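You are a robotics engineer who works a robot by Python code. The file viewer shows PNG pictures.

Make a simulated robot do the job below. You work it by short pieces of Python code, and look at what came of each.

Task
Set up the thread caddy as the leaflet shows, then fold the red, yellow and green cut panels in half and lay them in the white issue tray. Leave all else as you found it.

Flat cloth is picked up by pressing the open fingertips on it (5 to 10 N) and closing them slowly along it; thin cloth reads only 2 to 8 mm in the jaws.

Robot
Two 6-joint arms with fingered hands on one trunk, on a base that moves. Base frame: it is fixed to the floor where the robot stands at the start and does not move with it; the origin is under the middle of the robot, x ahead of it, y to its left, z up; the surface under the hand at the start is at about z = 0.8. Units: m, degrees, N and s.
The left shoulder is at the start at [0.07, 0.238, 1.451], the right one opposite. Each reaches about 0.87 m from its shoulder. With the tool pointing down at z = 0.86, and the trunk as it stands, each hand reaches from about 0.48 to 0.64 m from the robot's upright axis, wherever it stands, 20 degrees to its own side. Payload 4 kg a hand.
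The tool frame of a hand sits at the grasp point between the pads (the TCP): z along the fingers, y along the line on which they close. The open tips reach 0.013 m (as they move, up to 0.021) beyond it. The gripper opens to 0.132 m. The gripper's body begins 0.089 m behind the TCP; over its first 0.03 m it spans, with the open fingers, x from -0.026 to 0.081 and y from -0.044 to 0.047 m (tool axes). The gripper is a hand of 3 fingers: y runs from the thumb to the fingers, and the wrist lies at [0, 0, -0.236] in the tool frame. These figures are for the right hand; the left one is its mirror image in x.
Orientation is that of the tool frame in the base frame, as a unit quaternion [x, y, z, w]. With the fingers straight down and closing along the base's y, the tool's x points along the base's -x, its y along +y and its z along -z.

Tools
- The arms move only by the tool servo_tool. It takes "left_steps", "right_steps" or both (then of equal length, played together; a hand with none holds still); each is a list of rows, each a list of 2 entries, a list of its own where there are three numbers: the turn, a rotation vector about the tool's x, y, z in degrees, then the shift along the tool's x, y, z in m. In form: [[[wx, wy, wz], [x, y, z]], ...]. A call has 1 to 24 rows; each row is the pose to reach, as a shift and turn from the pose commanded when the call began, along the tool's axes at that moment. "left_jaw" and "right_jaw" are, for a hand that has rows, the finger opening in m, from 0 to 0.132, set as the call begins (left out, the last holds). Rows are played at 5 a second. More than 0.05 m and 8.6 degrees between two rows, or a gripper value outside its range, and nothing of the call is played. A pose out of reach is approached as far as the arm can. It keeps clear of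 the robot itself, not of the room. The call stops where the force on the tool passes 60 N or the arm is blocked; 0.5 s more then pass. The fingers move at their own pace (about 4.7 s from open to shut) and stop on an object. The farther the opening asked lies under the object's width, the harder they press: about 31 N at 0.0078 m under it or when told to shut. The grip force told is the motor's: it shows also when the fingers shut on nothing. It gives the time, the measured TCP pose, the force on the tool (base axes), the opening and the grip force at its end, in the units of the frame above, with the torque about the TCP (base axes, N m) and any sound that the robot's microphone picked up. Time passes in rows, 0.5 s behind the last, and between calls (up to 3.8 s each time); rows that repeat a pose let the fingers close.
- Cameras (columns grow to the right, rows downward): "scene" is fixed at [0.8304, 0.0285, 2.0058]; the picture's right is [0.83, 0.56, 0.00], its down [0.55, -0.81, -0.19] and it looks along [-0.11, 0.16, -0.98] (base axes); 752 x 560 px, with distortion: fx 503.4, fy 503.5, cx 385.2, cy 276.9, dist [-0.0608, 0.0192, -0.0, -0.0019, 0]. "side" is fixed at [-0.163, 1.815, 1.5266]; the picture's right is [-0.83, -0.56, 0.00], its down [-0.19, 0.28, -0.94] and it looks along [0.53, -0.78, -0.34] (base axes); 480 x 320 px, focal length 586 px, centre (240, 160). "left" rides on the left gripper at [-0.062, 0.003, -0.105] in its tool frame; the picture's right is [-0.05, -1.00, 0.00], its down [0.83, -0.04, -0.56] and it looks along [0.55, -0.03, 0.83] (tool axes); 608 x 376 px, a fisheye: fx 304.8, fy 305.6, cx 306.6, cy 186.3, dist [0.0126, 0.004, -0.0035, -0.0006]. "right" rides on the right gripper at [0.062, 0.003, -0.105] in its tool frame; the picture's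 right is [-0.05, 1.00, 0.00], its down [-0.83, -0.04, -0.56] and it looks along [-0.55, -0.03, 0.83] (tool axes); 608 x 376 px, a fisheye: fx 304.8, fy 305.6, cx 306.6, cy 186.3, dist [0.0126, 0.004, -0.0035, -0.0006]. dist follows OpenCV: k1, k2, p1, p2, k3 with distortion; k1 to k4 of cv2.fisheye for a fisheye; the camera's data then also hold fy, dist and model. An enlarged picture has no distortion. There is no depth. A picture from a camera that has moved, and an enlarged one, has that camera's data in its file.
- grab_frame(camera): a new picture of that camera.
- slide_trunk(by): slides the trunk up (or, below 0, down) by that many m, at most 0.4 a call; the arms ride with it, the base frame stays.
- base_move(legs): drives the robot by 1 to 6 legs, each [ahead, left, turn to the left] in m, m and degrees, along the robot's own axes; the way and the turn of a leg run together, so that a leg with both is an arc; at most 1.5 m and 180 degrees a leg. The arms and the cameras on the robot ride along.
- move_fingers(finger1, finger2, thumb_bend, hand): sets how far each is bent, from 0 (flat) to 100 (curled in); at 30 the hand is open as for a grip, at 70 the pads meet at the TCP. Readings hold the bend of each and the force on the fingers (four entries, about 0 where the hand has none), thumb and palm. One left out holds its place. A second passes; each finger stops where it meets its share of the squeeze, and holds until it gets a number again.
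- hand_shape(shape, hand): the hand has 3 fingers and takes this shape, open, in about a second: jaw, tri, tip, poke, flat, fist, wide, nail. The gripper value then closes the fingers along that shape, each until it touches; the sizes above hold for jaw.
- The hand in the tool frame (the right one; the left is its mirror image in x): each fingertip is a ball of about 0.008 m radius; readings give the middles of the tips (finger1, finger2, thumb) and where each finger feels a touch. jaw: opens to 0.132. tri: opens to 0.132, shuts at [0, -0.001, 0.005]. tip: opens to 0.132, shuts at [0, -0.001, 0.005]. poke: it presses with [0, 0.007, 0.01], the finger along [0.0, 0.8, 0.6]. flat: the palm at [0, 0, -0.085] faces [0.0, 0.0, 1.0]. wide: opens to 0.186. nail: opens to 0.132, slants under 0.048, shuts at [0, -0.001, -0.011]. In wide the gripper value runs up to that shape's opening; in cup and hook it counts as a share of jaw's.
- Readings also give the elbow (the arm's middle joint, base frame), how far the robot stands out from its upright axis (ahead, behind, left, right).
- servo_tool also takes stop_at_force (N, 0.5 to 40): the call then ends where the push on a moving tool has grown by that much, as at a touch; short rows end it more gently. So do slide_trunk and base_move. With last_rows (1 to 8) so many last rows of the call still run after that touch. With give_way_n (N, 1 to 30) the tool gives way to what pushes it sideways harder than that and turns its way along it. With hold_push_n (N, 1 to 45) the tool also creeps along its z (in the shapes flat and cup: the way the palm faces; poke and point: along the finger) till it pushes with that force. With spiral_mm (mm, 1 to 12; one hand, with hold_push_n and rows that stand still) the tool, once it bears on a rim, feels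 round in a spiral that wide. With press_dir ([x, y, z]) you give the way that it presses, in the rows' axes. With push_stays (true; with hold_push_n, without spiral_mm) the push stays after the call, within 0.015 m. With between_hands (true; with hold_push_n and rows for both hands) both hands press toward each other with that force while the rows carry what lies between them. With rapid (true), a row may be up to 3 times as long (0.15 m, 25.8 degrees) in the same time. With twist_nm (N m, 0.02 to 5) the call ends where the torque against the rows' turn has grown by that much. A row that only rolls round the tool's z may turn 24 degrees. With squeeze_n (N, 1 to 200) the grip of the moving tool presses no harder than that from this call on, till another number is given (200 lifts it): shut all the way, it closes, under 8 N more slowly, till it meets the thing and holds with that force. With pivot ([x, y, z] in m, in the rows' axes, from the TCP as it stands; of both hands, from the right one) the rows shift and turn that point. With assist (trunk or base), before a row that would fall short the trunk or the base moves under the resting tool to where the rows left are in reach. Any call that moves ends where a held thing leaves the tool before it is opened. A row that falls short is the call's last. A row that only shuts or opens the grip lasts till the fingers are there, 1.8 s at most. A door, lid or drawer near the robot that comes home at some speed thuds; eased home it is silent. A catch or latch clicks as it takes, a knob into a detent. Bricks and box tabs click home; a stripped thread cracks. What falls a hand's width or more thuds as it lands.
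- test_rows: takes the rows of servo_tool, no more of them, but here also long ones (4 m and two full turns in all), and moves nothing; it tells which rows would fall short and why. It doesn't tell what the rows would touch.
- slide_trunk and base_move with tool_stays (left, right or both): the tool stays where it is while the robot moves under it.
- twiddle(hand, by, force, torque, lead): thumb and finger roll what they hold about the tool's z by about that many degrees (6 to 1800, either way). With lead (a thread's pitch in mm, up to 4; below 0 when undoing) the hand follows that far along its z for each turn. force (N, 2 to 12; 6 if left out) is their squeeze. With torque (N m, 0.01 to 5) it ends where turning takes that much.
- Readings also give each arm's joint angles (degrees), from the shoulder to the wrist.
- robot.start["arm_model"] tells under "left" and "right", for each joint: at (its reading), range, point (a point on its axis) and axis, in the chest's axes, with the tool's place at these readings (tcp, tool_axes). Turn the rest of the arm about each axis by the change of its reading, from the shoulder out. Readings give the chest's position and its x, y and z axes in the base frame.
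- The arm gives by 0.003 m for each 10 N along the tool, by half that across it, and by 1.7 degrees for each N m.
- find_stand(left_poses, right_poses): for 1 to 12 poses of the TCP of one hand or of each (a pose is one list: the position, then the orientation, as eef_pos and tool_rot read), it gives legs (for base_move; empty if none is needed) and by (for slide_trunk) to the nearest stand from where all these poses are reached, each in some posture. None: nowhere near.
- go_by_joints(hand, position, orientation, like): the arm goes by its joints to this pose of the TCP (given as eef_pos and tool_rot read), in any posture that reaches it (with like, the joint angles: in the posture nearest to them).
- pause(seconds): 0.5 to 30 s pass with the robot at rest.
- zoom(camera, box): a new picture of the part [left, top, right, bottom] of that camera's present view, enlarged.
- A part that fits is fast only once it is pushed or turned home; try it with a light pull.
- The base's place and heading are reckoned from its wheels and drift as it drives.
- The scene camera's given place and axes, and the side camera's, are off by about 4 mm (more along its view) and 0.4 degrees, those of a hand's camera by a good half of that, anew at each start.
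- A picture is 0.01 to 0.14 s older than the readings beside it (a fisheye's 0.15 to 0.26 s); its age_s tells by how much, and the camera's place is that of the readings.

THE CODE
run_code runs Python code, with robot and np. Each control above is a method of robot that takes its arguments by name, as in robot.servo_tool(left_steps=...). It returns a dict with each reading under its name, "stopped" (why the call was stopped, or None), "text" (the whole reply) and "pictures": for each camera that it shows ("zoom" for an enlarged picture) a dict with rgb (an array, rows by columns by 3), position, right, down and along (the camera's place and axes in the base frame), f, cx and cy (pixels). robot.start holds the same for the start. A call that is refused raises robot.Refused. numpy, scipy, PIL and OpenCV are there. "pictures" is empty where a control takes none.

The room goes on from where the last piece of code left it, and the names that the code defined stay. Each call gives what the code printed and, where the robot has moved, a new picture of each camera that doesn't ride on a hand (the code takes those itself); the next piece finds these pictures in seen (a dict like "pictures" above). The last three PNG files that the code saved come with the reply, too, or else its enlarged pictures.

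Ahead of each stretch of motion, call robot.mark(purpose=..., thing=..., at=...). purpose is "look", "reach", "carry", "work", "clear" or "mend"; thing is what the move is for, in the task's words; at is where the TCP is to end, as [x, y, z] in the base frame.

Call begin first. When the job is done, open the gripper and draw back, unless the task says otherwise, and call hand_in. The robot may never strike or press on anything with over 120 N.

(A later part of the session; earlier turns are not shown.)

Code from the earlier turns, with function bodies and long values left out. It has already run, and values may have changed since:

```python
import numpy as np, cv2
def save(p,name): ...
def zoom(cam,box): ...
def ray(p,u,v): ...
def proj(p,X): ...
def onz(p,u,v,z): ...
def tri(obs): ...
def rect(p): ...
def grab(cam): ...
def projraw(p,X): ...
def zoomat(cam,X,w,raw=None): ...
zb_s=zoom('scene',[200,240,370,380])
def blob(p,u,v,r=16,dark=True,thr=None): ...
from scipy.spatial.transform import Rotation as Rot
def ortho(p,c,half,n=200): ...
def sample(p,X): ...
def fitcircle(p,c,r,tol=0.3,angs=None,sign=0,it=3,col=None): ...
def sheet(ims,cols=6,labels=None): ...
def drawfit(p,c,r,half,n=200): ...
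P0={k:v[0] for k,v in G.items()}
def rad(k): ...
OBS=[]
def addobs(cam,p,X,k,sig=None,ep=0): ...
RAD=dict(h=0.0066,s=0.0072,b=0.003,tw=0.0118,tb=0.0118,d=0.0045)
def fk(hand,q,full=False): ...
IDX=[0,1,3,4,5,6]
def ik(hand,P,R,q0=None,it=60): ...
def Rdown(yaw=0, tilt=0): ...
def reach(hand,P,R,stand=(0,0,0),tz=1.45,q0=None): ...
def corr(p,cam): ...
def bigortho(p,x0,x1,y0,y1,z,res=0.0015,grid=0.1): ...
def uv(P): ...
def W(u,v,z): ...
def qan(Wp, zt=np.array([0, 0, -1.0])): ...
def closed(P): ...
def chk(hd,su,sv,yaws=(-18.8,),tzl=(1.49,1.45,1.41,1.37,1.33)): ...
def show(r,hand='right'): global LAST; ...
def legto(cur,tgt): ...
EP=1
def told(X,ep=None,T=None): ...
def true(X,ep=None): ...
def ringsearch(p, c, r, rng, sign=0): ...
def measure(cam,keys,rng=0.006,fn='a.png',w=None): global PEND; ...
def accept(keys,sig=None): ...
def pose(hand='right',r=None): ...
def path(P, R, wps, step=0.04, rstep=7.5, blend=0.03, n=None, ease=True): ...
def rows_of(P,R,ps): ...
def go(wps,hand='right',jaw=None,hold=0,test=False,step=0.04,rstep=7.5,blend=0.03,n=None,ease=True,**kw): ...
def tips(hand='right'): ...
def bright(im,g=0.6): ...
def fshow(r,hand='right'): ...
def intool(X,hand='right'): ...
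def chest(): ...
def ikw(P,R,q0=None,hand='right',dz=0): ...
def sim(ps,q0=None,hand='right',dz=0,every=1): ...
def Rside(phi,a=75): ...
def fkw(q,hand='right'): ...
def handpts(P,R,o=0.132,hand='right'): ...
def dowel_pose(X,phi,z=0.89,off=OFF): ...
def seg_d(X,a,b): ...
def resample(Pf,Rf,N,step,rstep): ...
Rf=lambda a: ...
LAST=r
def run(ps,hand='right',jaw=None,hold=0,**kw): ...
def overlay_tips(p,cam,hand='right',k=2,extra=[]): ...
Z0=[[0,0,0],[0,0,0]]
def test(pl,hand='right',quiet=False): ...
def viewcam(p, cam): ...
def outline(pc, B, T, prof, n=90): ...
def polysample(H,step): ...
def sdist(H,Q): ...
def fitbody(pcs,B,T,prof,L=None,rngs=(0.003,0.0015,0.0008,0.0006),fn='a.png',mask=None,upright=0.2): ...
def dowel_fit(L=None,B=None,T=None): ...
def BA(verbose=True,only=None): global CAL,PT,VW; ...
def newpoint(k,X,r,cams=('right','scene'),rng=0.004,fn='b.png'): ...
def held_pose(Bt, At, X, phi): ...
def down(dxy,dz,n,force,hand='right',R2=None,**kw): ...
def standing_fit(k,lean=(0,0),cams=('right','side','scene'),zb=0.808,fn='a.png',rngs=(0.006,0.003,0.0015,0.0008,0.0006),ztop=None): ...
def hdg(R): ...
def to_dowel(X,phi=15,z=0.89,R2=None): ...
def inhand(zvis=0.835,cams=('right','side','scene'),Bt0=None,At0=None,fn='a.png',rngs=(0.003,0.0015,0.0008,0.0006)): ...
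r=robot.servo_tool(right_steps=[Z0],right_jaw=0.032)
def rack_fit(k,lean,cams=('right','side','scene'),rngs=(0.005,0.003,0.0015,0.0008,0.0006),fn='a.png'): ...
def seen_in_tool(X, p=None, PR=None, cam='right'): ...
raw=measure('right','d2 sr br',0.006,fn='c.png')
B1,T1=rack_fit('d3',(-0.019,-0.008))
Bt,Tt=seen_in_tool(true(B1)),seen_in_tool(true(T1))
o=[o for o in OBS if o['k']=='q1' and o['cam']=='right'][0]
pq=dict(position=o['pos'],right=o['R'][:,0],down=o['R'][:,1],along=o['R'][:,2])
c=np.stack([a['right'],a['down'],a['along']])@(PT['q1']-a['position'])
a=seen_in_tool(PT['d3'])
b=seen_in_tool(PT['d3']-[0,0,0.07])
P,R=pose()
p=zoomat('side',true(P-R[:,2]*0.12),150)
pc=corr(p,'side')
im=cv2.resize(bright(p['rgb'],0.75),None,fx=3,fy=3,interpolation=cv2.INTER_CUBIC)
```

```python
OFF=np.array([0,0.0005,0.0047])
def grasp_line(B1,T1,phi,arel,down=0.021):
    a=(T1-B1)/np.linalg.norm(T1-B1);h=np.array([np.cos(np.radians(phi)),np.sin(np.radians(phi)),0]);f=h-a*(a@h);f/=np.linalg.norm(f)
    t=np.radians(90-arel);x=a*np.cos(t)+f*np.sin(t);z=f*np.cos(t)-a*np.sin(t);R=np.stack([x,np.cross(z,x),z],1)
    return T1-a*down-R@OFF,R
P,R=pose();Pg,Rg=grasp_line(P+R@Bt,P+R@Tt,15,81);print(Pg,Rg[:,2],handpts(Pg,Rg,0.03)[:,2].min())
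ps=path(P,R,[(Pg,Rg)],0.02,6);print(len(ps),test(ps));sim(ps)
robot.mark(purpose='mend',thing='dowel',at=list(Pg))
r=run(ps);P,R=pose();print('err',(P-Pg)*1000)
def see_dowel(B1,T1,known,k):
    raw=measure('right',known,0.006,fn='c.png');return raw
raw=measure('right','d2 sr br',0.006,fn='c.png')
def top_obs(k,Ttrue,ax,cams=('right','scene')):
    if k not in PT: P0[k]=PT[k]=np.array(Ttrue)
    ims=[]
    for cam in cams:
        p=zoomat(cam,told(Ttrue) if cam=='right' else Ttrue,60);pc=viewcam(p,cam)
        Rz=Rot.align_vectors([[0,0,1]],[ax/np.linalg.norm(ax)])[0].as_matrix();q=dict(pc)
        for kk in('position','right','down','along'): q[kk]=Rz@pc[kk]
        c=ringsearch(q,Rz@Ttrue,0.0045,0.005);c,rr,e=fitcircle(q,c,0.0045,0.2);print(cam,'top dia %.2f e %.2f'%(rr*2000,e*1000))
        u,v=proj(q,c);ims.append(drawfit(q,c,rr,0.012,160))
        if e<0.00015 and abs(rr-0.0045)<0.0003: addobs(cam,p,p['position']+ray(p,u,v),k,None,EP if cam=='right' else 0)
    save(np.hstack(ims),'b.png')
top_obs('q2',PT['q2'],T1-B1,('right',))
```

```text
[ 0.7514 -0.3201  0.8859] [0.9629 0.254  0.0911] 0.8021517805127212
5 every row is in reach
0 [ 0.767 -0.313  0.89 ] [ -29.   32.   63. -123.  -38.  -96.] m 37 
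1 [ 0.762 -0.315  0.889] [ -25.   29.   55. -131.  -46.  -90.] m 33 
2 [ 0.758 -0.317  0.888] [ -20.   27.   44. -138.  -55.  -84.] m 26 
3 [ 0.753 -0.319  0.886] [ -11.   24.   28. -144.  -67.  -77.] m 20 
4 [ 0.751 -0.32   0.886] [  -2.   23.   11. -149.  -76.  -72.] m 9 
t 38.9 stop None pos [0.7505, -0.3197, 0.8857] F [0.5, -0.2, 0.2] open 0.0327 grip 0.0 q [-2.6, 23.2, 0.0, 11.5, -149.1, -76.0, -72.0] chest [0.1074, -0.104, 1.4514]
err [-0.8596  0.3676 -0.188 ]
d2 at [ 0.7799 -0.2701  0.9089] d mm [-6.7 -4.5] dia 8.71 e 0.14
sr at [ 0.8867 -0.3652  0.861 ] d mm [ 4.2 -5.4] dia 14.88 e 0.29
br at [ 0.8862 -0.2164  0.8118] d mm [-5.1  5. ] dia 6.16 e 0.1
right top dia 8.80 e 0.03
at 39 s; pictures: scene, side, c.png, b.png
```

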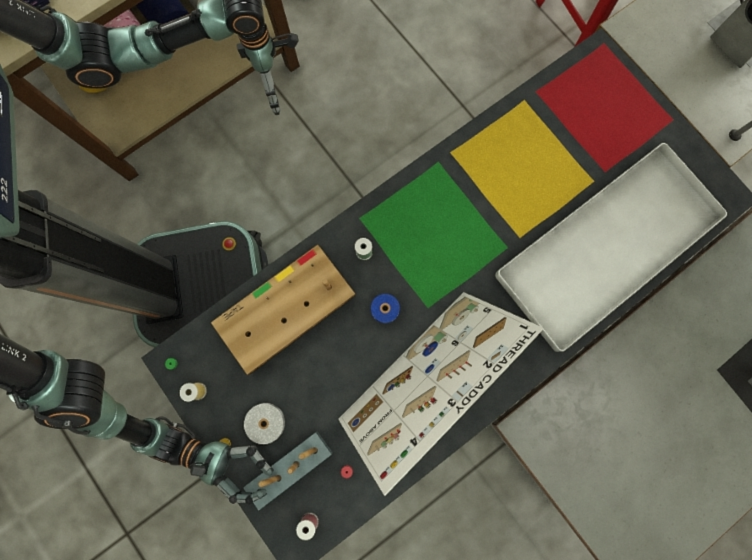

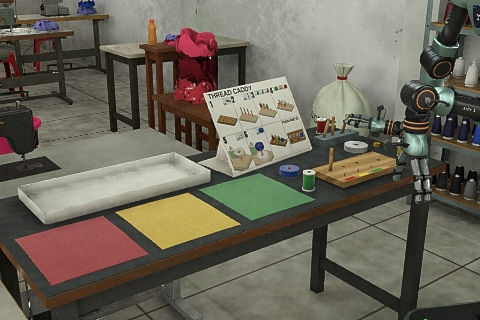

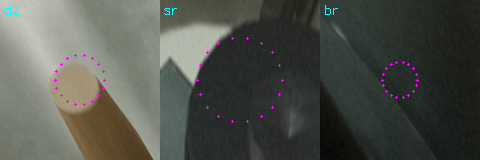

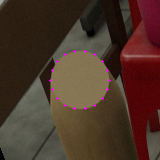

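```python
def seen_top(Ttrue,ax,cam='right'):
    p=zoomat(cam,told(Ttrue),50);pc=corr(p,cam);X=told(Ttrue)
    Rz=Rot.align_vectors([[0,0,1]],[ax/np.linalg.norm(ax)])[0].as_matrix();q=dict(pc)
    for kk in('position','right','down','along'): q[kk]=Rz@pc[kk]
    c=ringsearch(q,Rz@X,0.0045,0.006);c,rr,e=fitcircle(q,c,0.0045,0.2)
    X=pc['position']+(Rz.T@c-pc['position'])*0.0045/rr;print('dia %.2f e %.2f'%(rr*2000,e*1000));return X
ax=(T1-B1)/np.linalg.norm(T1-B1);P,R=pose()
Xs=seen_top(PT['q2'],ax);a=intool(Xs);at=R.T@ax;print('top',a,'at thumb',a-at*a[0]/at[0])
a=intool(told(PT['q2']));print('told top',a,'at thumb',a-at*a[0]/at[0])
save(overlay_tips(zoomat('scene',PT['q2'],60),'scene',extra=[PT['q2'],PT['q2']-ax*0.021],k=1.5),'b.png')
save(overlay_tips(zoomat('side',PT['q2']-ax*0.02,48),'side',extra=[PT['q2'],PT['q2']-ax*0.021],k=2),'c.png')
```

```text
dia 8.82 e 0.02
top [ 0.0201  0.0002 -0.0004] at thumb [0.     0.0003 0.0028]
told top [0.0215 0.0011 0.0011] at thumb [0.     0.0011 0.0045]
at 39 s; pictures: b.png, c.png
```

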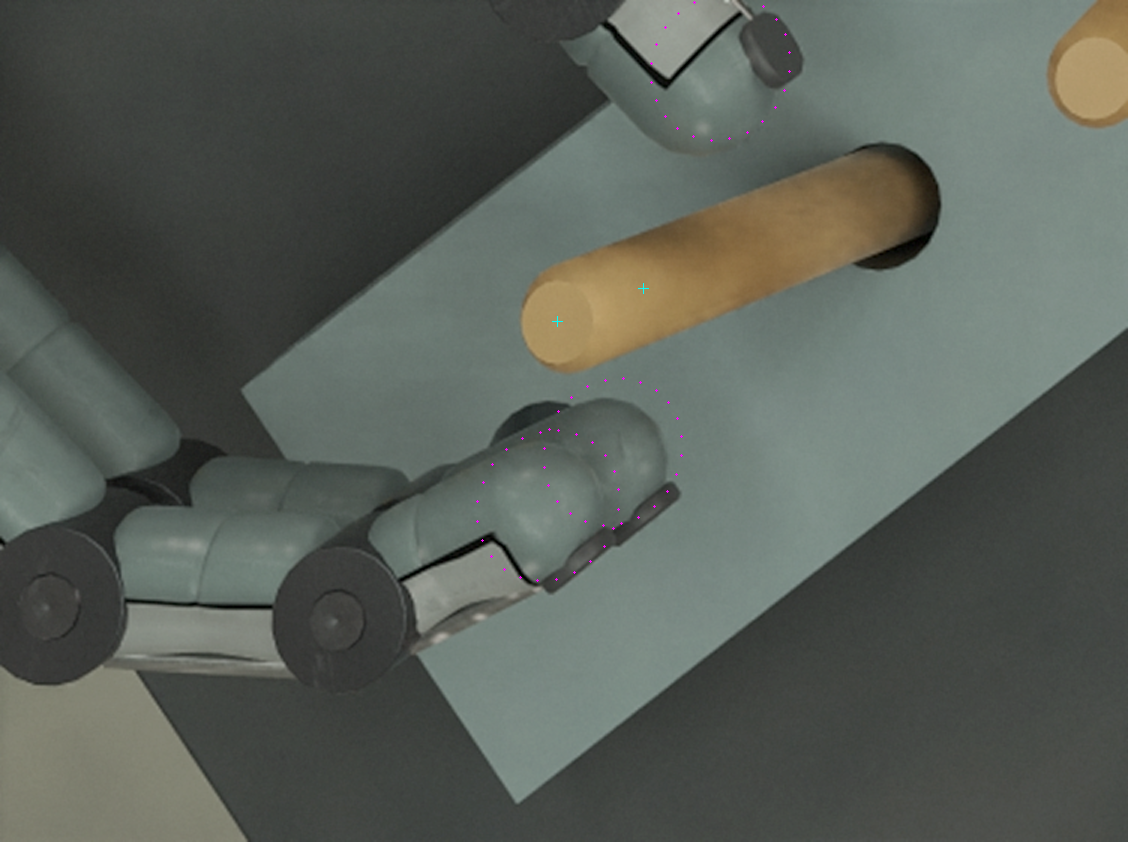

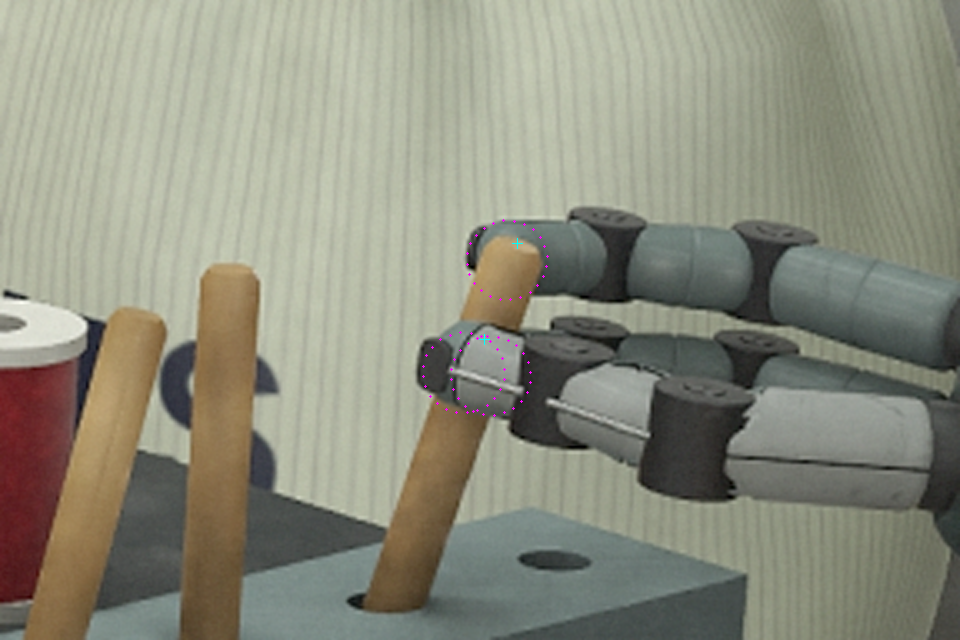

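```python
r=robot.servo_tool(right_steps=[Z0],right_jaw=0,squeeze_n=18);show(r);fshow(r)
P,R=pose();at=R.T@ax*0.1;Tt=np.array([0.0205,0.0005,0.0]);Bt,At,B,T=inhand(Bt0=Tt-at,At0=at)
```

```text
t 41.6 stop None pos [0.7515, -0.3201, 0.8857] F [0.8, 1.5, 0.6] open 0.0084 grip 18.7 q [-2.5, 23.3, 0.0, 11.3, -149.1, -75.9, -71.9] chest [0.1074, -0.1034, 1.4513]
   > left_mean force: [0.18, 0.12, -0.08]
   > right_mean force: [0.57, 0.05, 0.27]
[68.0, 68.0, 68.0] [7.3, 8.0, 0.0, 0.0, 17.2, 0.1] [[0.0118, 0.0119, 0.0054], [-0.0118, 0.0123, 0.0048], [0.0004, -0.0106, 0.0036]] [[0.0117, 0.0071, 0.0051], [-0.01, 0.0062, 0.0048], [-0.0004, -0.0051, 0.0038]] [-0.01, 0.07, 0.04]
inliers 76 of 115; inliers 75 of 126; inliers 32 of 69; 
B [ 0.7718 -0.3106  0.8107] T [ 0.7521 -0.3226  0.9076] lean [-11.6116  -7.206 ] Bt [-0.0768 -0.0007  0.0154] At [ 0.0987  0.0023 -0.0135] z at thumb 0.0048
at 42 s; pictures: scene, side, a.png
```

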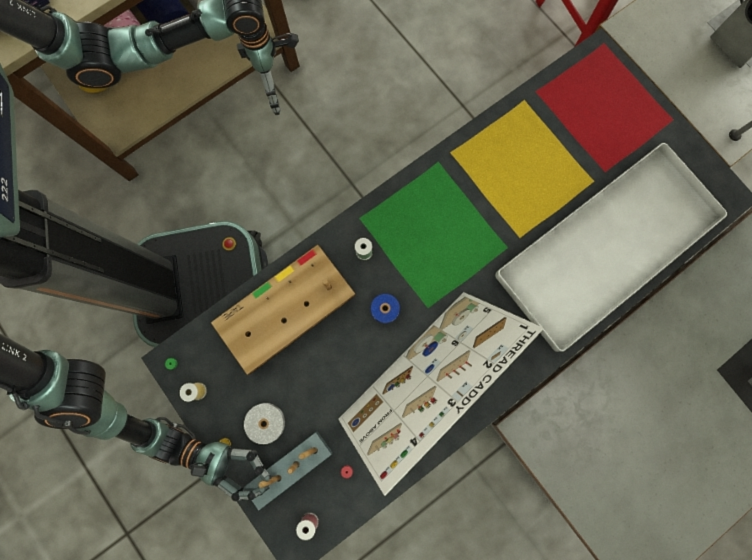

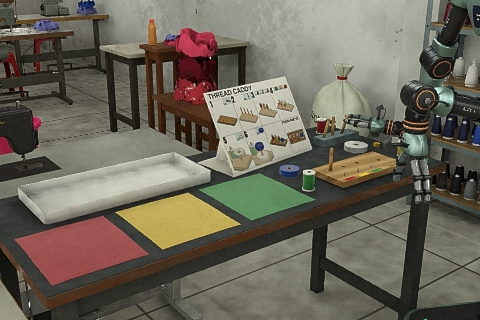

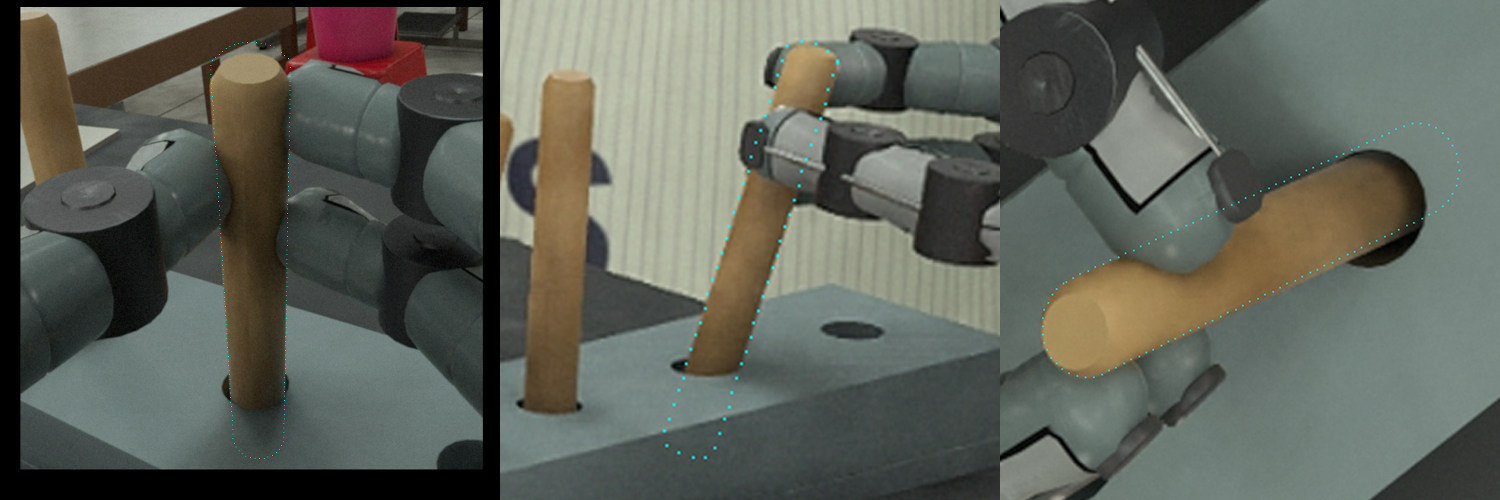

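```python
def carry_dowel(k,phis,Bt,At,dry=False):
    P,R=pose();H=told(PT[k]);a=R@At/np.linalg.norm(At)
    for phi in phis:
        Ph,Rh=held_pose(Bt,At,H+[0,0,0.008],phi);Pe,_=held_pose(Bt,At,H+[0,0,-0.024],phi)
        Pm,Rm=held_pose(Bt,At,P+R@Bt+[-0.05,0.035,0.055],16)
        wps=[(P+a*0.04,R),(Pm,Rm),(Ph+[0.01,-0.04,0.018],Rh),(Ph,Rh)]
        ps=[(P+a*0.008,R)]+path(P+a*0.008,R,wps,0.04,7,blend=0.02)
        t=test(ps+[(Pe,Rh)]);q=ikw(Pe,Rh,[-20,-5,0,80,-140,-20,-120])[0];print(phi,len(ps),np.round(q[IDX]),t[:150])
        if 'every row' in t and q[4]>-160: break
    else: return
    print('lowest tip z',np.round([(p_+r_@Bt)[2] for p_,r_ in ps],3))
    if dry: return
    robot.mark(purpose='carry',thing='dowel',at=list(Pe))
    r=run(ps);fshow(r);P,R=pose();print('err',(P-Ph)*1000,np.degrees(Rot.from_matrix(R@Rh.T).as_rotvec()));return r
r=carry_dowel('h2',[32,31,33,30],Bt,At)
if r:
    Bt,At,B,T=inhand(0.83,Bt0=Bt,At0=At);print('tip-hole mm',(B-PT['h2'])*1000)
```

```text
32 14 [ -18.   -6.   68. -160.  -34. -113.] right hand would fall short: row 1, 2, 3, 4, 5, 6, 7, 8, 9, 10, 11, 12, 13, 14, 15 (row 1: joint 3 at its end (1 is at the shoulder); short by 0.003 m
31 14 [ -18.   -7.   68. -159.  -35. -114.] right hand would fall short: row 1, 2, 3, 4, 5, 6, 7, 8, 9, 10, 11, 12, 13, 14, 15 (row 1: joint 3 at its end (1 is at the shoulder); short by 0.003 m
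33 14 [ -18.   -6.   69. -162.  -34. -111.] right hand would fall short: row 1, 2, 3, 4, 5, 6, 7, 8, 9, 10, 11, 12, 13, 14, 15 (row 1: joint 3 at its end (1 is at the shoulder); short by 0.003 m
30 14 [ -17.   -7.   68. -158.  -35. -116.] right hand would fall short: row 1, 2, 3, 4, 5, 6, 7, 8, 9, 10, 11, 12, 13, 14, 15 (row 1: joint 3 at its end (1 is at the shoulder); short by 0.003 m
at 42 s; pictures: scene, side
```

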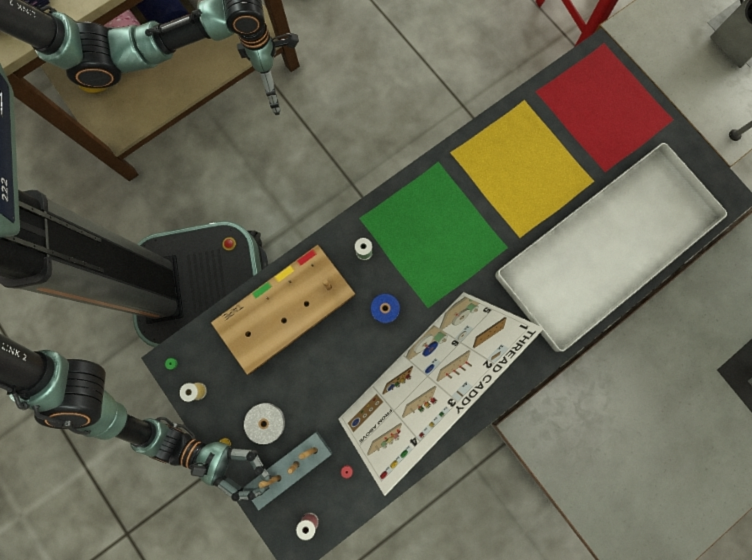

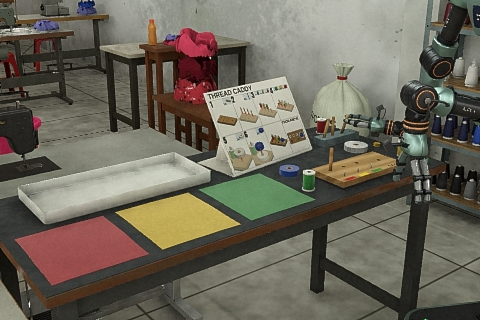

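```python
P,R=pose();a=R@At/np.linalg.norm(At)
q=np.array(LAST['right_joint angles'])
for e in(8,10,11,11.3,12,13,14):
    qq=q.copy();qq[3]=e;pts=fk('right',qq,True)[2];print(e,np.linalg.norm(pts[5]-pts[1])*1000)
for nm,pl in dict(up2=[(P+a*0.002,R)],up1=[(P+a*0.0005,R),(P+a*0.002,R),(P+a*0.01,R)],up40=[(P+a*0.04,R)],dn=[(P-a*0.001,R),(P+a*0.02,R)],dn2=[(P-a*0.002,R),(P+a*0.02,R)],
  fw=[(P+hdg(R)*0.002,R),(P+a*0.03,R)],left=[(P+[0,0.003,0.004],R),(P+a*0.03,R)],right=[(P+[0,-0.003,0.004],R),(P+a*0.03,R)],
  tilt=[(P+a*0.008,R@Rot.from_euler('y',-4,degrees=True).as_matrix()),(P+a*0.04,R@Rot.from_euler('y',-8,degrees=True).as_matrix())]).items():
    print(nm,test(pl)[:330])
```

```text
8 638.5634082898753
10 638.7376267046708
11 638.7517794327806
11.3 638.7465403399378
12 638.717291835786
13 638.6341665405523
14 638.502409878602
up2 every row is in reach
up1 every row is in reach
up40 right hand would fall short: row 1 (row 1: joint 3 at its end (1 is at the shoulder); short by 0.036 m and 0.0 degrees; another posture of the arm reaches the last pose; with assist the robot looks for a place from which the rows are in reach)
dn every row is in reach
dn2 right hand would fall short: row 1 (row 1: the arm is stretched; short by 0.003 m and 0.0 degrees; another posture of the arm reaches the last pose; with assist the robot looks for a place from which the rows are in reach)
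fw every row is in reach
left right hand would fall short: row 2 (row 2: joint 3 at its end (1 is at the shoulder); short by 0.027 m and 0.0 degrees; another posture of the arm reaches the last pose; with assist the robot looks for a place from which the rows are in reach)
right right hand would fall short: row 2 (row 2: joint 3 at its end (1 is at the shoulder); short by 0.025 m and 0.0 degrees; another posture of the arm reaches the last pose; with assist the robot looks for a place from which the rows are in reach)
tilt right hand would fall short: row 1, 2 (row 1: joint 3 at its end (1 is at the shoulder); short by 0.007 m and 3.0 degrees; another posture of the arm reaches the last pose; with assist the robot looks for a place from which the rows are in reach)
at 42 s; pictures: scene, side
```

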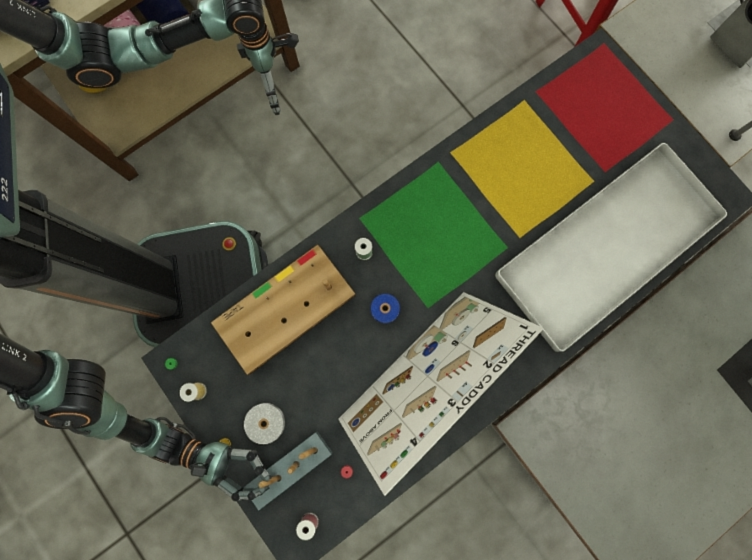

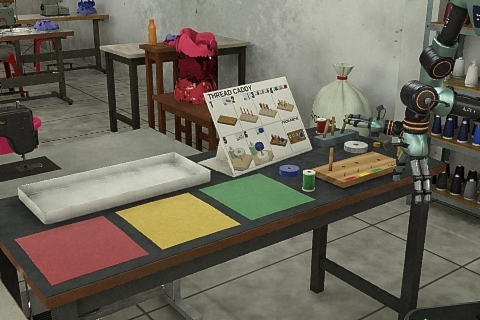

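```python
def carry_dowel(k,phis,Bt,At,dry=False,start=(0.008,)):
    P,R=pose();H=told(PT[k]);a=R@At/np.linalg.norm(At)
    for phi in phis:
        Ph,Rh=held_pose(Bt,At,H+[0,0,0.008],phi);Pe,_=held_pose(Bt,At,H+[0,0,-0.022],phi)
        Pm,Rm=held_pose(Bt,At,P+R@Bt+[-0.05,0.035,0.055],16)
        wps=[(P+a*0.04,R),(Pm,Rm),(Ph+[0.01,-0.04,0.018],Rh),(Ph,Rh)]
        ps=[(P+a*s,R) for s in start]+path(P+a*start[-1],R,wps,0.04,7,blend=0.02)
        t=test(ps+[(Pe,Rh)]);q=ikw(Pe,Rh,[-20,-5,0,80,-140,-20,-120])[0];print(phi,len(ps),np.round(q[IDX]),t[:150])
        if 'every row' in t and q[4]>-161: break
    else: return
    print('lowest tip z',np.round([(p_+r_@Bt)[2] for p_,r_ in ps],3))
    if dry: return
    robot.mark(purpose='carry',thing='dowel',at=list(Pe))
    r=run(ps);fshow(r);P,R=pose();print('err',(P-Ph)*1000,np.degrees(Rot.from_matrix(R@Rh.T).as_rotvec()));return r
r=carry_dowel('h2',[31,32,30],Bt,At,start=(0.0005,0.002,0.01))
if r and np.linalg.norm(pose()[0][:2]-PT['h2'][:2])<0.03:
    Bt,At,B,T=inhand(0.83,Bt0=Bt,At0=At);print('tip-hole mm',(B-PT['h2'])*1000)
```

```text
31 16 [ -18.   -7.   69. -159.  -34. -114.] every row is in reach
lowest tip z [0.811 0.813 0.82  0.839 0.855 0.863 0.865 0.864 0.862 0.861 0.86  0.859 0.858 0.856 0.844 0.838]
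t 45.4 stop None pos [0.5941, 0.0428, 0.9151] F [0.7, -0.3, 0.2] open 0.0084 grip 18.7 q [-22.2, -7.9, 0.0, 78.6, -156.9, -29.6, -118.2] chest [0.1067, -0.1029, 1.4506]
[68.0, 68.0, 68.0] [7.5, 8.3, 0.0, 0.0, 16.0, 0.0] [[0.0112, 0.0126, 0.0049], [-0.0118, 0.0123, 0.0048], [-0.0004, -0.0111, 0.0038]] [[0.0117, 0.0071, 0.0053], [-0.0114, 0.005, 0.0054], [0.0001, -0.0053, 0.0043]] [-0.01, 0.05, 0.09]
err [-0.2856 -0.0123 -1.4931] [-0.2428 -0.4323 -0.1511]
inliers 114 of 144; inliers 138 of 171; inliers 41 of 63; 
B [0.5995 0.0447 0.8357] T [0.5979 0.0435 0.9351] lean [-0.9059 -0.698 ] Bt [-0.078  -0.0013  0.016 ] At [ 0.0982  0.0033 -0.015 ] z at thumb 0.0040
tip-hole mm [0.3867 0.3835 5.2677]
at 45 s; pictures: scene, side, a.png
```

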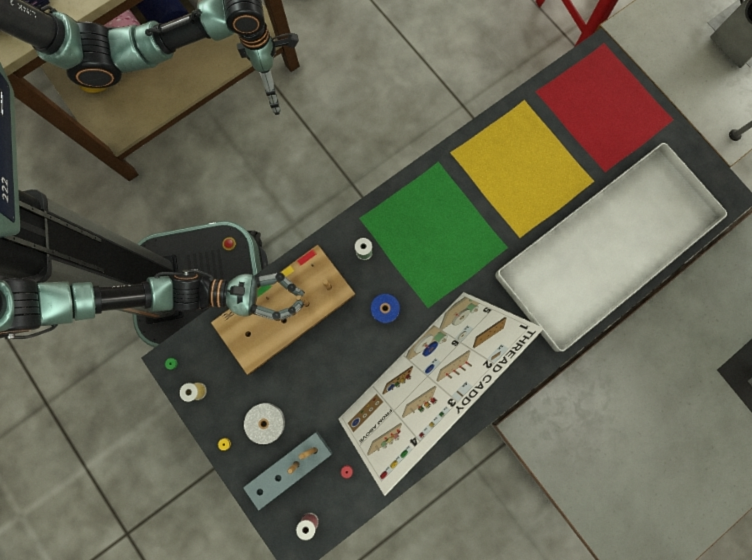

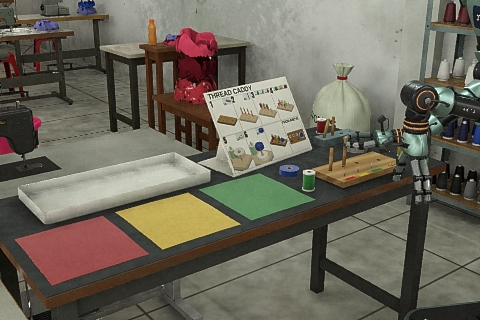

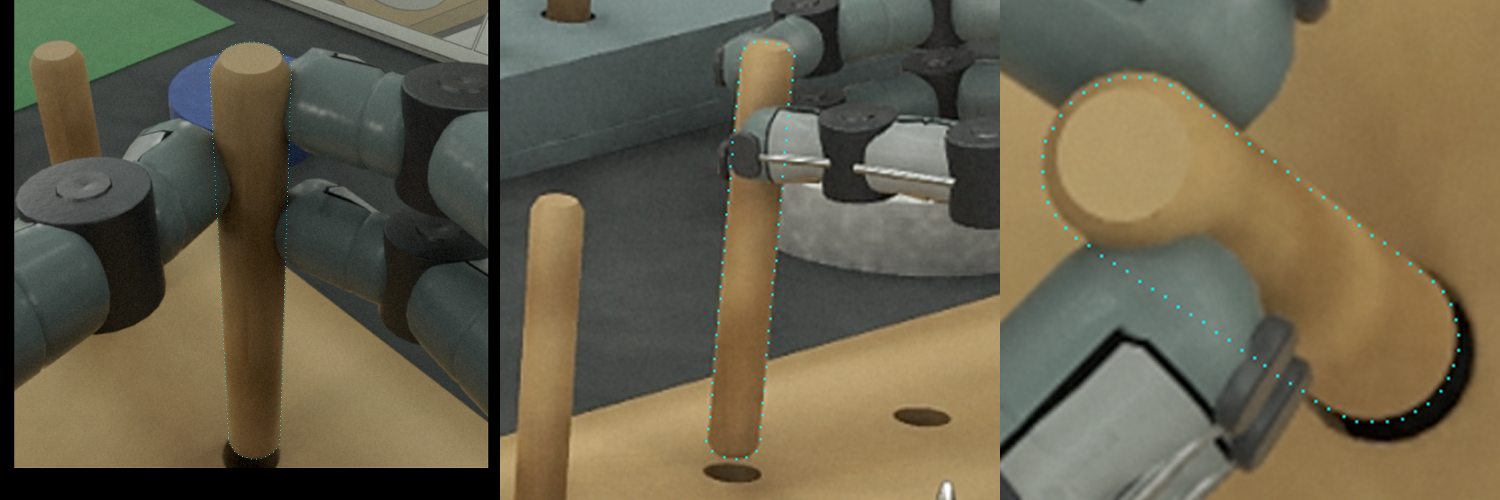

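```python
robot.mark(purpose='work',thing='dowel',at=list(pose()[0]-[0,0,0.0255]))
r=down([-0.0003,-0.0003],0.0275,8,4)
Bt,At,B,T=inhand(0.834,Bt0=Bt,At0=At);print('tip-hole mm',(B-PT['h2'])*1000)
```

```text
t 47.8 stop stopped in row 8 (right hand): the force on the tool changed by as much as was asked; the commanded pose now lies on the row's line, as far along as the tool got pos [0.5943, 0.0419, 0.89] F [0.5, 0.1, 1.3] open 0.0084 grip 18.1 q [-19.0, -7.1, 0.0, 70.6, -158.8, -34.0, -115.0] chest [0.1067, -0.1029, 1.4505]
[68.0, 68.0, 68.0] [7.7, 8.3, 0.0, 0.0, 16.0, 0.0] [[0.0112, 0.0126, 0.0049], [-0.0118, 0.0123, 0.0048], [-0.0004, -0.0111, 0.0038]] [[0.0106, 0.0061, 0.0056], [-0.0108, 0.0055, 0.0052], [0.0001, -0.0047, 0.005]] [-0.01, 0.04, 0.04]
went [  0.2  -0.9 -25.1]
inliers 83 of 113; inliers 97 of 121; inliers 33 of 40; 
B [0.5995 0.044  0.8104] T [0.5979 0.0427 0.9101] lean [-0.8813 -0.7656] Bt [-0.0782 -0.0017  0.016 ] At [ 0.0985  0.0035 -0.0151] z at thumb 0.0040
tip-hole mm [  0.3993  -0.29   -20.0161]
at 48 s; pictures: scene, side, a.png
```

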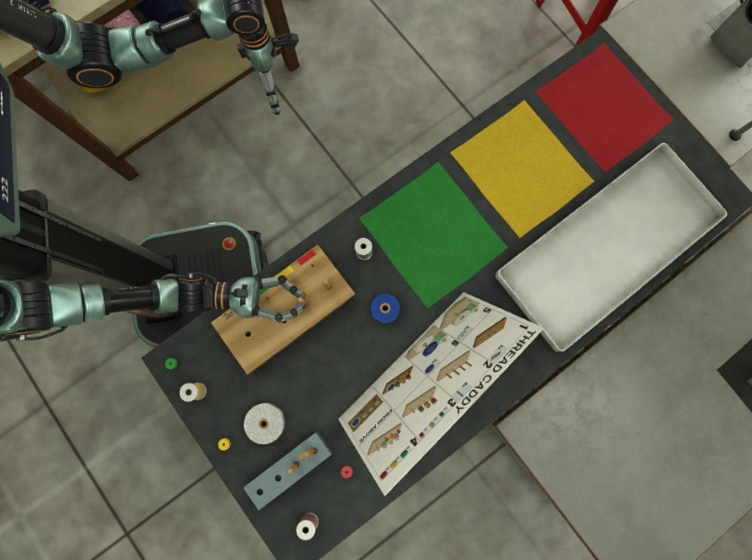

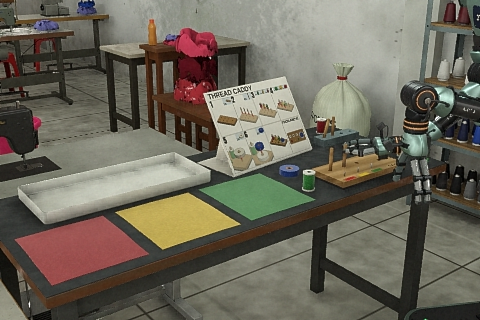

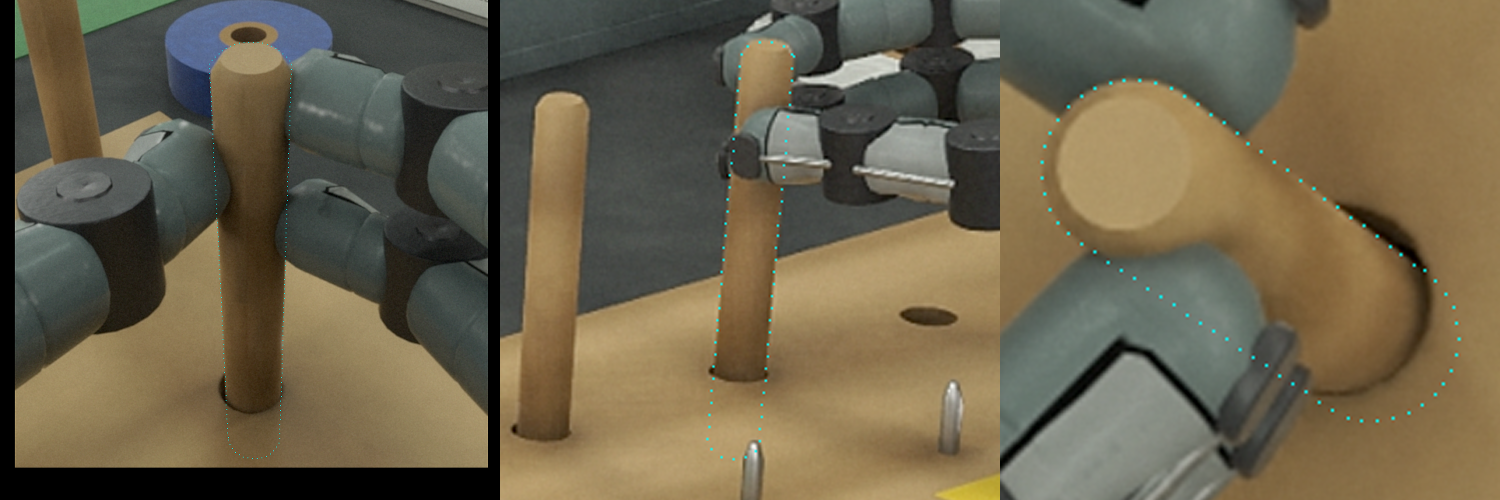

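```python
r=down([0,0],0.005,5,10,squeeze_n=26)
if r['right_opening']>0.006:
    P,R=pose();r=run([(P+[0,0,0.001*i],R) for i in(1,2,3,4)],stop_at_force=3);fshow(r);print('went',(pose()[0]-P)*1000)
Bt,At,B,T=inhand(0.834,Bt0=Bt,At0=At);print('tip-hole mm',(B-PT['h2'])*1000)
```

```text
t 49.2 stop None pos [0.5947, 0.0433, 0.8893] F [0.5, -0.5, 10.4] open 0.0084 grip 26.1 q [-18.2, -7.0, 0.0, 69.2, -159.1, -35.1, -114.6] chest [0.1051, -0.1034, 1.4507]
[68.0, 68.0, 68.0] [11.0, 12.4, 0.0, 0.0, 23.2, 0.0] [[0.0114, 0.0123, 0.0033], [-0.0117, 0.0105, 0.0048], [-0.0002, -0.011, 0.0029]] [[0.0115, 0.0068, 0.0031], [-0.0114, 0.006, 0.0053], [0.0002, -0.0056, 0.004]] [-0.02, 0.02, 0.08]
went [ 0.4  1.4 -0.7]
t 50.4 stop None pos [0.594, 0.0425, 0.8898] F [0.6, -0.1, 3.0] open 0.0084 grip 26.1 q [-18.9, -7.1, 0.0, 70.4, -158.8, -34.2, -114.9] chest [0.106, -0.1031, 1.4505]
[68.0, 68.0, 68.0] [11.1, 11.9, 0.0, 0.0, 23.3, 0.0] [[0.0114, 0.0123, 0.0033], [-0.0117, 0.0105, 0.0048], [-0.0002, -0.011, 0.0029]] [[0.0117, 0.0069, 0.0043], [-0.0108, 0.0061, 0.0044], [-0.0003, -0.0049, 0.0035]] [-0.01, 0.06, 0.06]
went [-0.7 -0.8  0.5]
inliers 94 of 114; inliers 95 of 122; inliers 32 of 39; 
B [0.5995 0.0439 0.8106] T [0.5974 0.0432 0.9102] lean [-1.1945 -0.4285] Bt [-0.0778 -0.0009  0.0159] At [ 0.0985  0.0028 -0.0153] z at thumb 0.0038
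tip-hole mm [  0.4385  -0.4061 -19.8631]
at 50 s; pictures: scene, side, a.png
```

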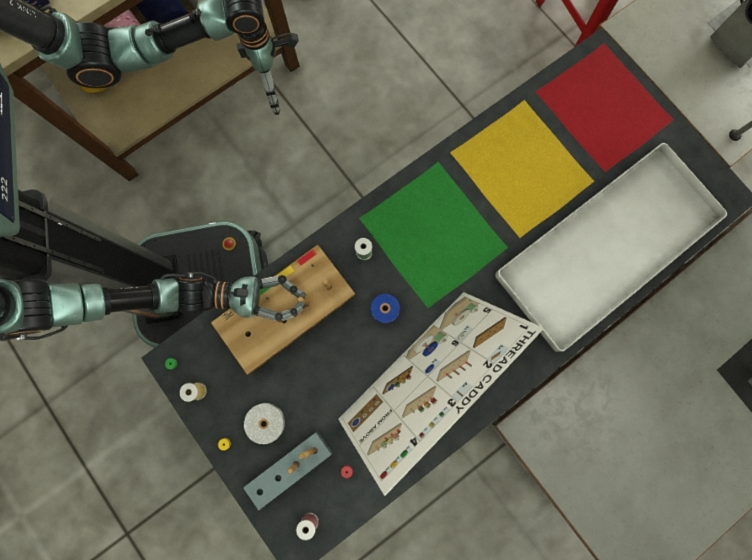

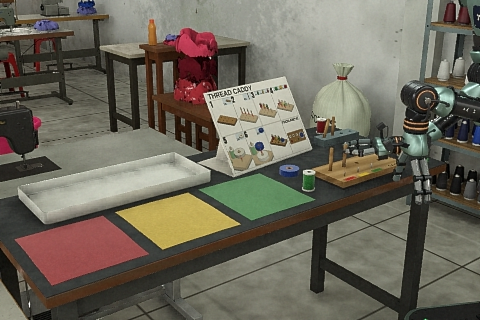

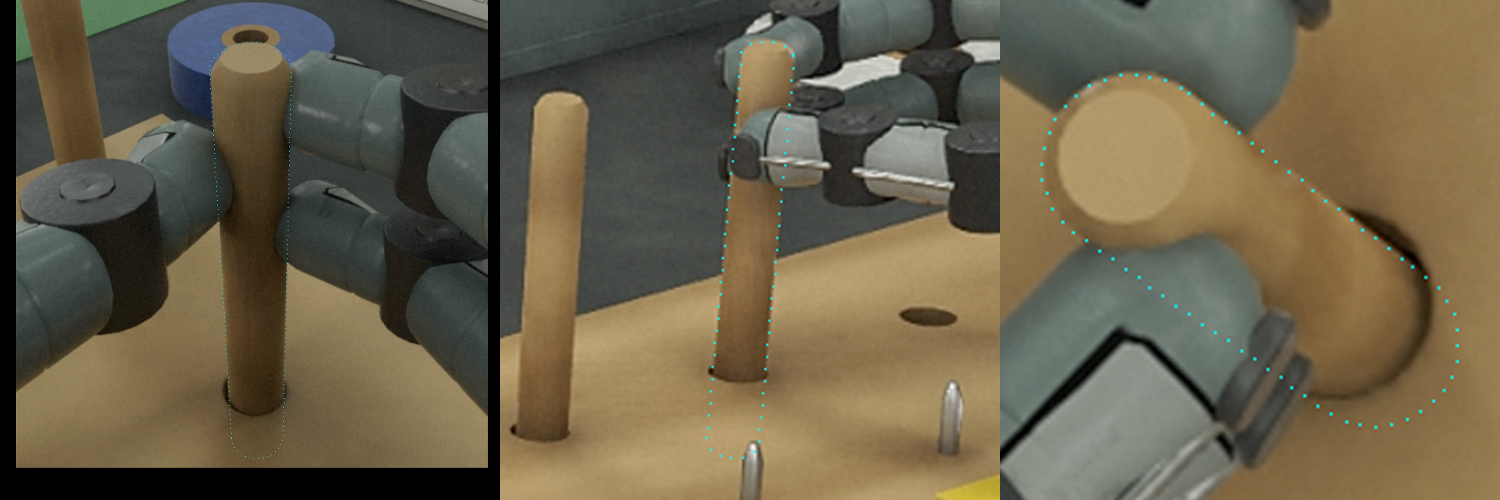

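```python
P,R=pose();r=run([(P+[0,0,0.002*i],R) for i in(1,2)],stop_at_force=7);fshow(r);print('went',(pose()[0]-P)*1000)
Bt,At,B,T=inhand(0.834,Bt0=Bt,At0=At);print('tip-hole mm',(B-PT['h2'])*1000)
```

```text
t 51.3 stop None pos [0.5938, 0.0424, 0.8928] F [0.4, -0.2, 0.0] open 0.0084 grip 26.0 q [-19.4, -7.2, 0.0, 71.6, -158.6, -33.4, -115.4] chest [0.1066, -0.103, 1.4505]
[68.0, 68.0, 68.0] [11.1, 11.8, 0.0, 0.1, 23.2, 0.0] [[0.0114, 0.0123, 0.0033], [-0.0117, 0.0105, 0.0048], [-0.0002, -0.011, 0.0029]] [[0.0123, 0.0063, 0.0045], [-0.0104, 0.0057, 0.0045], [0.0, -0.0049, 0.0048]] [0.01, 0.01, 0.05]
went [-0.2 -0.1  3. ]
inliers 96 of 117; inliers 97 of 124; inliers 32 of 41; 
B [0.5995 0.0445 0.8132] T [0.5971 0.0431 0.9129] lean [-1.4112 -0.8209] Bt [-0.0781 -0.0015  0.0166] At [ 0.0983  0.0032 -0.0161] z at thumb 0.0038
tip-hole mm [  0.468    0.2134 -17.2272]
at 51 s; pictures: scene, side, a.png
```

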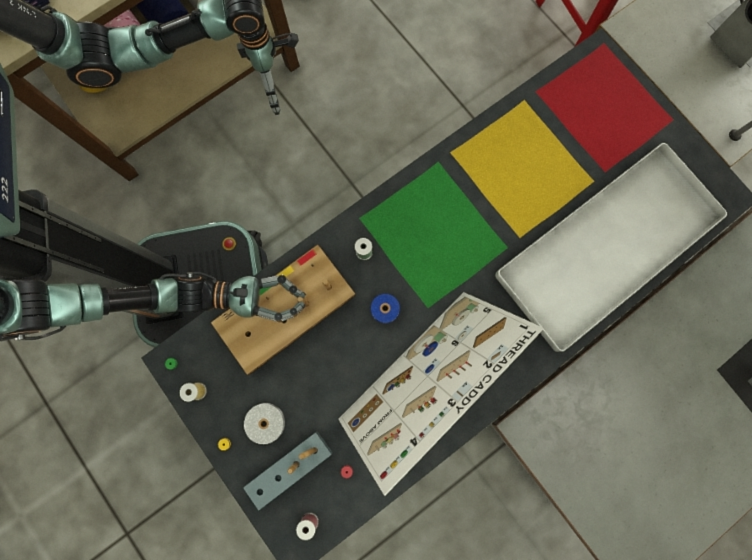

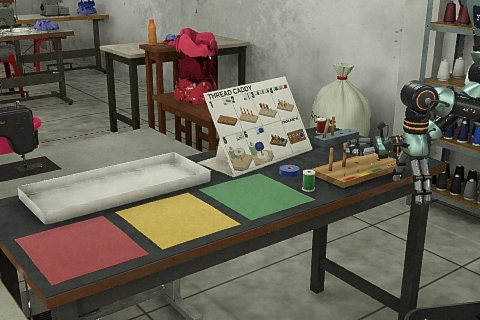

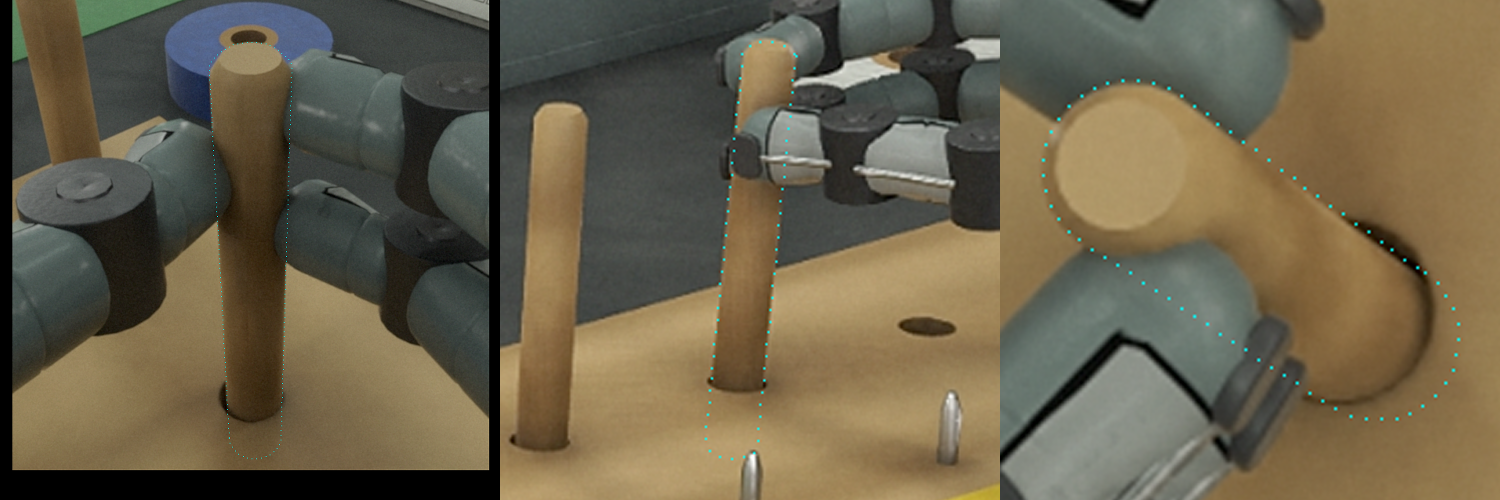

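```python
p=zoomat('scene',PT['h4'],40);pc=corr(p,'scene');ims=[]
for d in(0.016,0.018,0.020,0.022,0.024,0.028):
    c=PT['h4']-[0,0,d];im=drawfit(pc,c,0.00675,0.014,240);ims.append(bright(im,0.5))
save(sheet(ims,6,[16,18,20,22,24,28]),'a.png')
c0=W(0.0,0,0)
p=zoomat('side',[0.56,0.165,0.815],48);pc=corr(p,'side');im=cv2.resize(bright(p['rgb'],0.6),None,fx=2,fy=2,interpolation=cv2.INTER_CUBIC)
Xc=onz(corr(zb_s,'scene'),509,19,0.8304);print(Xc)
for z in(0.8304,0.8204,0.8104,0.8004):
    u,v=(proj(pc,[Xc[0],Xc[1],z])+0.5)*2;cv2.circle(im,(int(u),int(v)),2,(0,255,255),-1)
save(im,'b.png')
```

```text
[0.5379 0.1819 0.8304]
at 51 s; pictures: a.png, b.png
```

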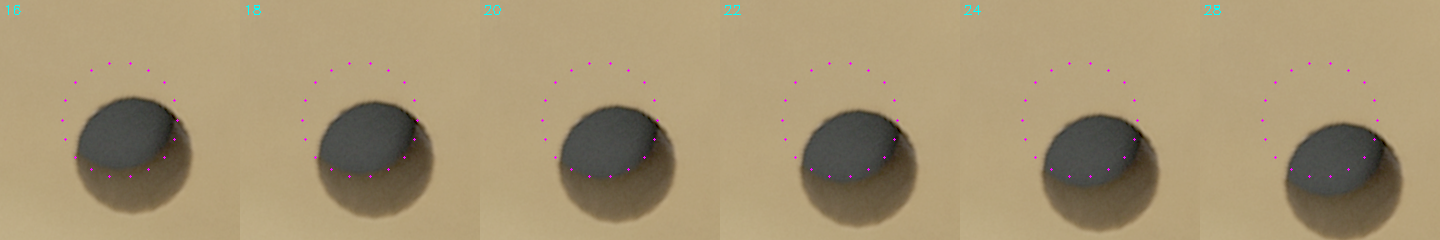

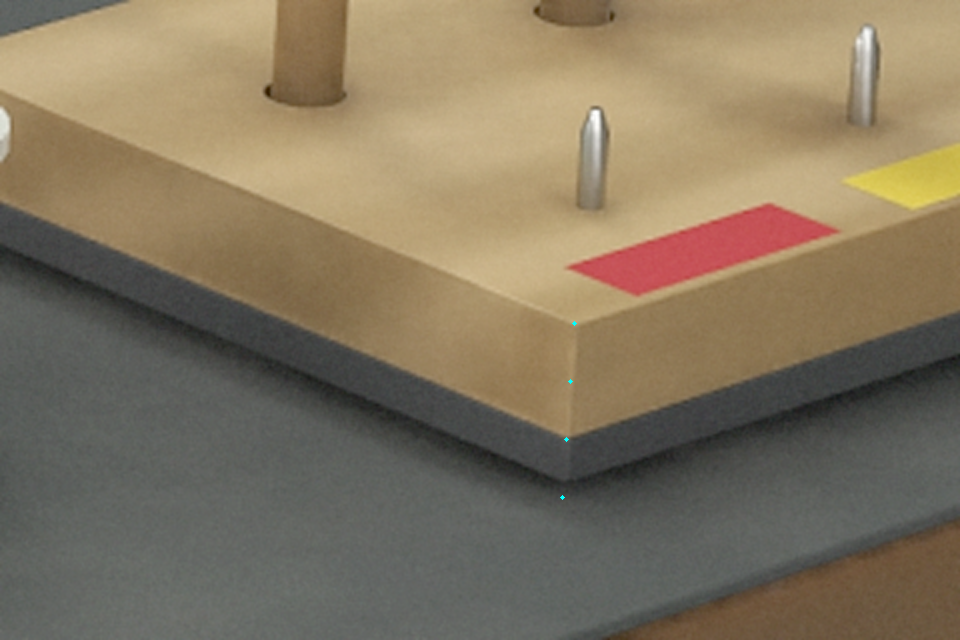

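```python
P,R=pose()
r=run([(P+[0.0006,0.0004,-z],R) for z in(0.004,0.007,0.009,0.011,0.013,0.014)],stop_at_force=20,squeeze_n=200);fshow(r);print('went',(pose()[0]-P)*1000)
F=r['right_wrist_force'][2]
if r['right_opening']>0.006:
    P,R=pose();h=F/2000+0.0025;r=run([(P+[0,0,h*i/4],R) for i in(1,2,3,4)]);fshow(r);print('went',(pose()[0]-P)*1000)
Bt,At,B,T=inhand(0.834,Bt0=Bt,At0=At);print('tip-hole mm',(B-PT['h2'])*1000)
```

```text
t 52.9 stop None pos [0.596, 0.0437, 0.8882] F [0.0, -1.0, 17.8] open 0.0084 grip 31.1 q [-17.4, -6.9, 0.0, 67.7, -159.4, -36.3, -114.1] chest [0.104, -0.1038, 1.4507]
[68.0, 68.0, 68.0] [13.5, 16.2, 0.0, 0.0, 29.6, 0.0] [[0.0114, 0.0123, 0.0033], [-0.0117, 0.0105, 0.0048], [0.0006, -0.0097, 0.0032]] [[0.0133, 0.0074, 0.0038], [-0.011, 0.0059, 0.0042], [-0.0003, -0.0042, 0.0031]] [-0.03, 0.0, 0.08]
went [ 2.2  1.3 -4.6]
t 54.0 stop None pos [0.5948, 0.0424, 0.8896] F [0.7, 0.1, 0.1] open 0.0084 grip 30.5 q [-19.0, -7.1, 0.0, 70.6, -158.7, -33.9, -115.1] chest [0.1068, -0.1028, 1.4504]
[68.0, 68.0, 68.0] [13.9, 15.0, 0.0, 0.0, 29.2, 0.1] [[0.0114, 0.0123, 0.0033], [-0.0117, 0.0105, 0.0048], [0.0006, -0.0097, 0.0032]] [[0.012, 0.0064, 0.0036], [-0.0112, 0.0059, 0.0048], [0.0005, -0.0047, 0.0034]] [0.0, 0.05, 0.07]
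went [-1.2 -1.3  1.4]
inliers 87 of 115; inliers 97 of 123; inliers 31 of 38; 
B [0.5995 0.0436 0.8109] T [0.5983 0.0428 0.9106] lean [-0.6646 -0.4416] Bt [-0.0774 -0.0012  0.0151] At [ 0.0986  0.0033 -0.0147] z at thumb 0.0036
tip-hole mm [  0.4267  -0.7321 -19.5248]
at 54 s; pictures: scene, side, a.png
```

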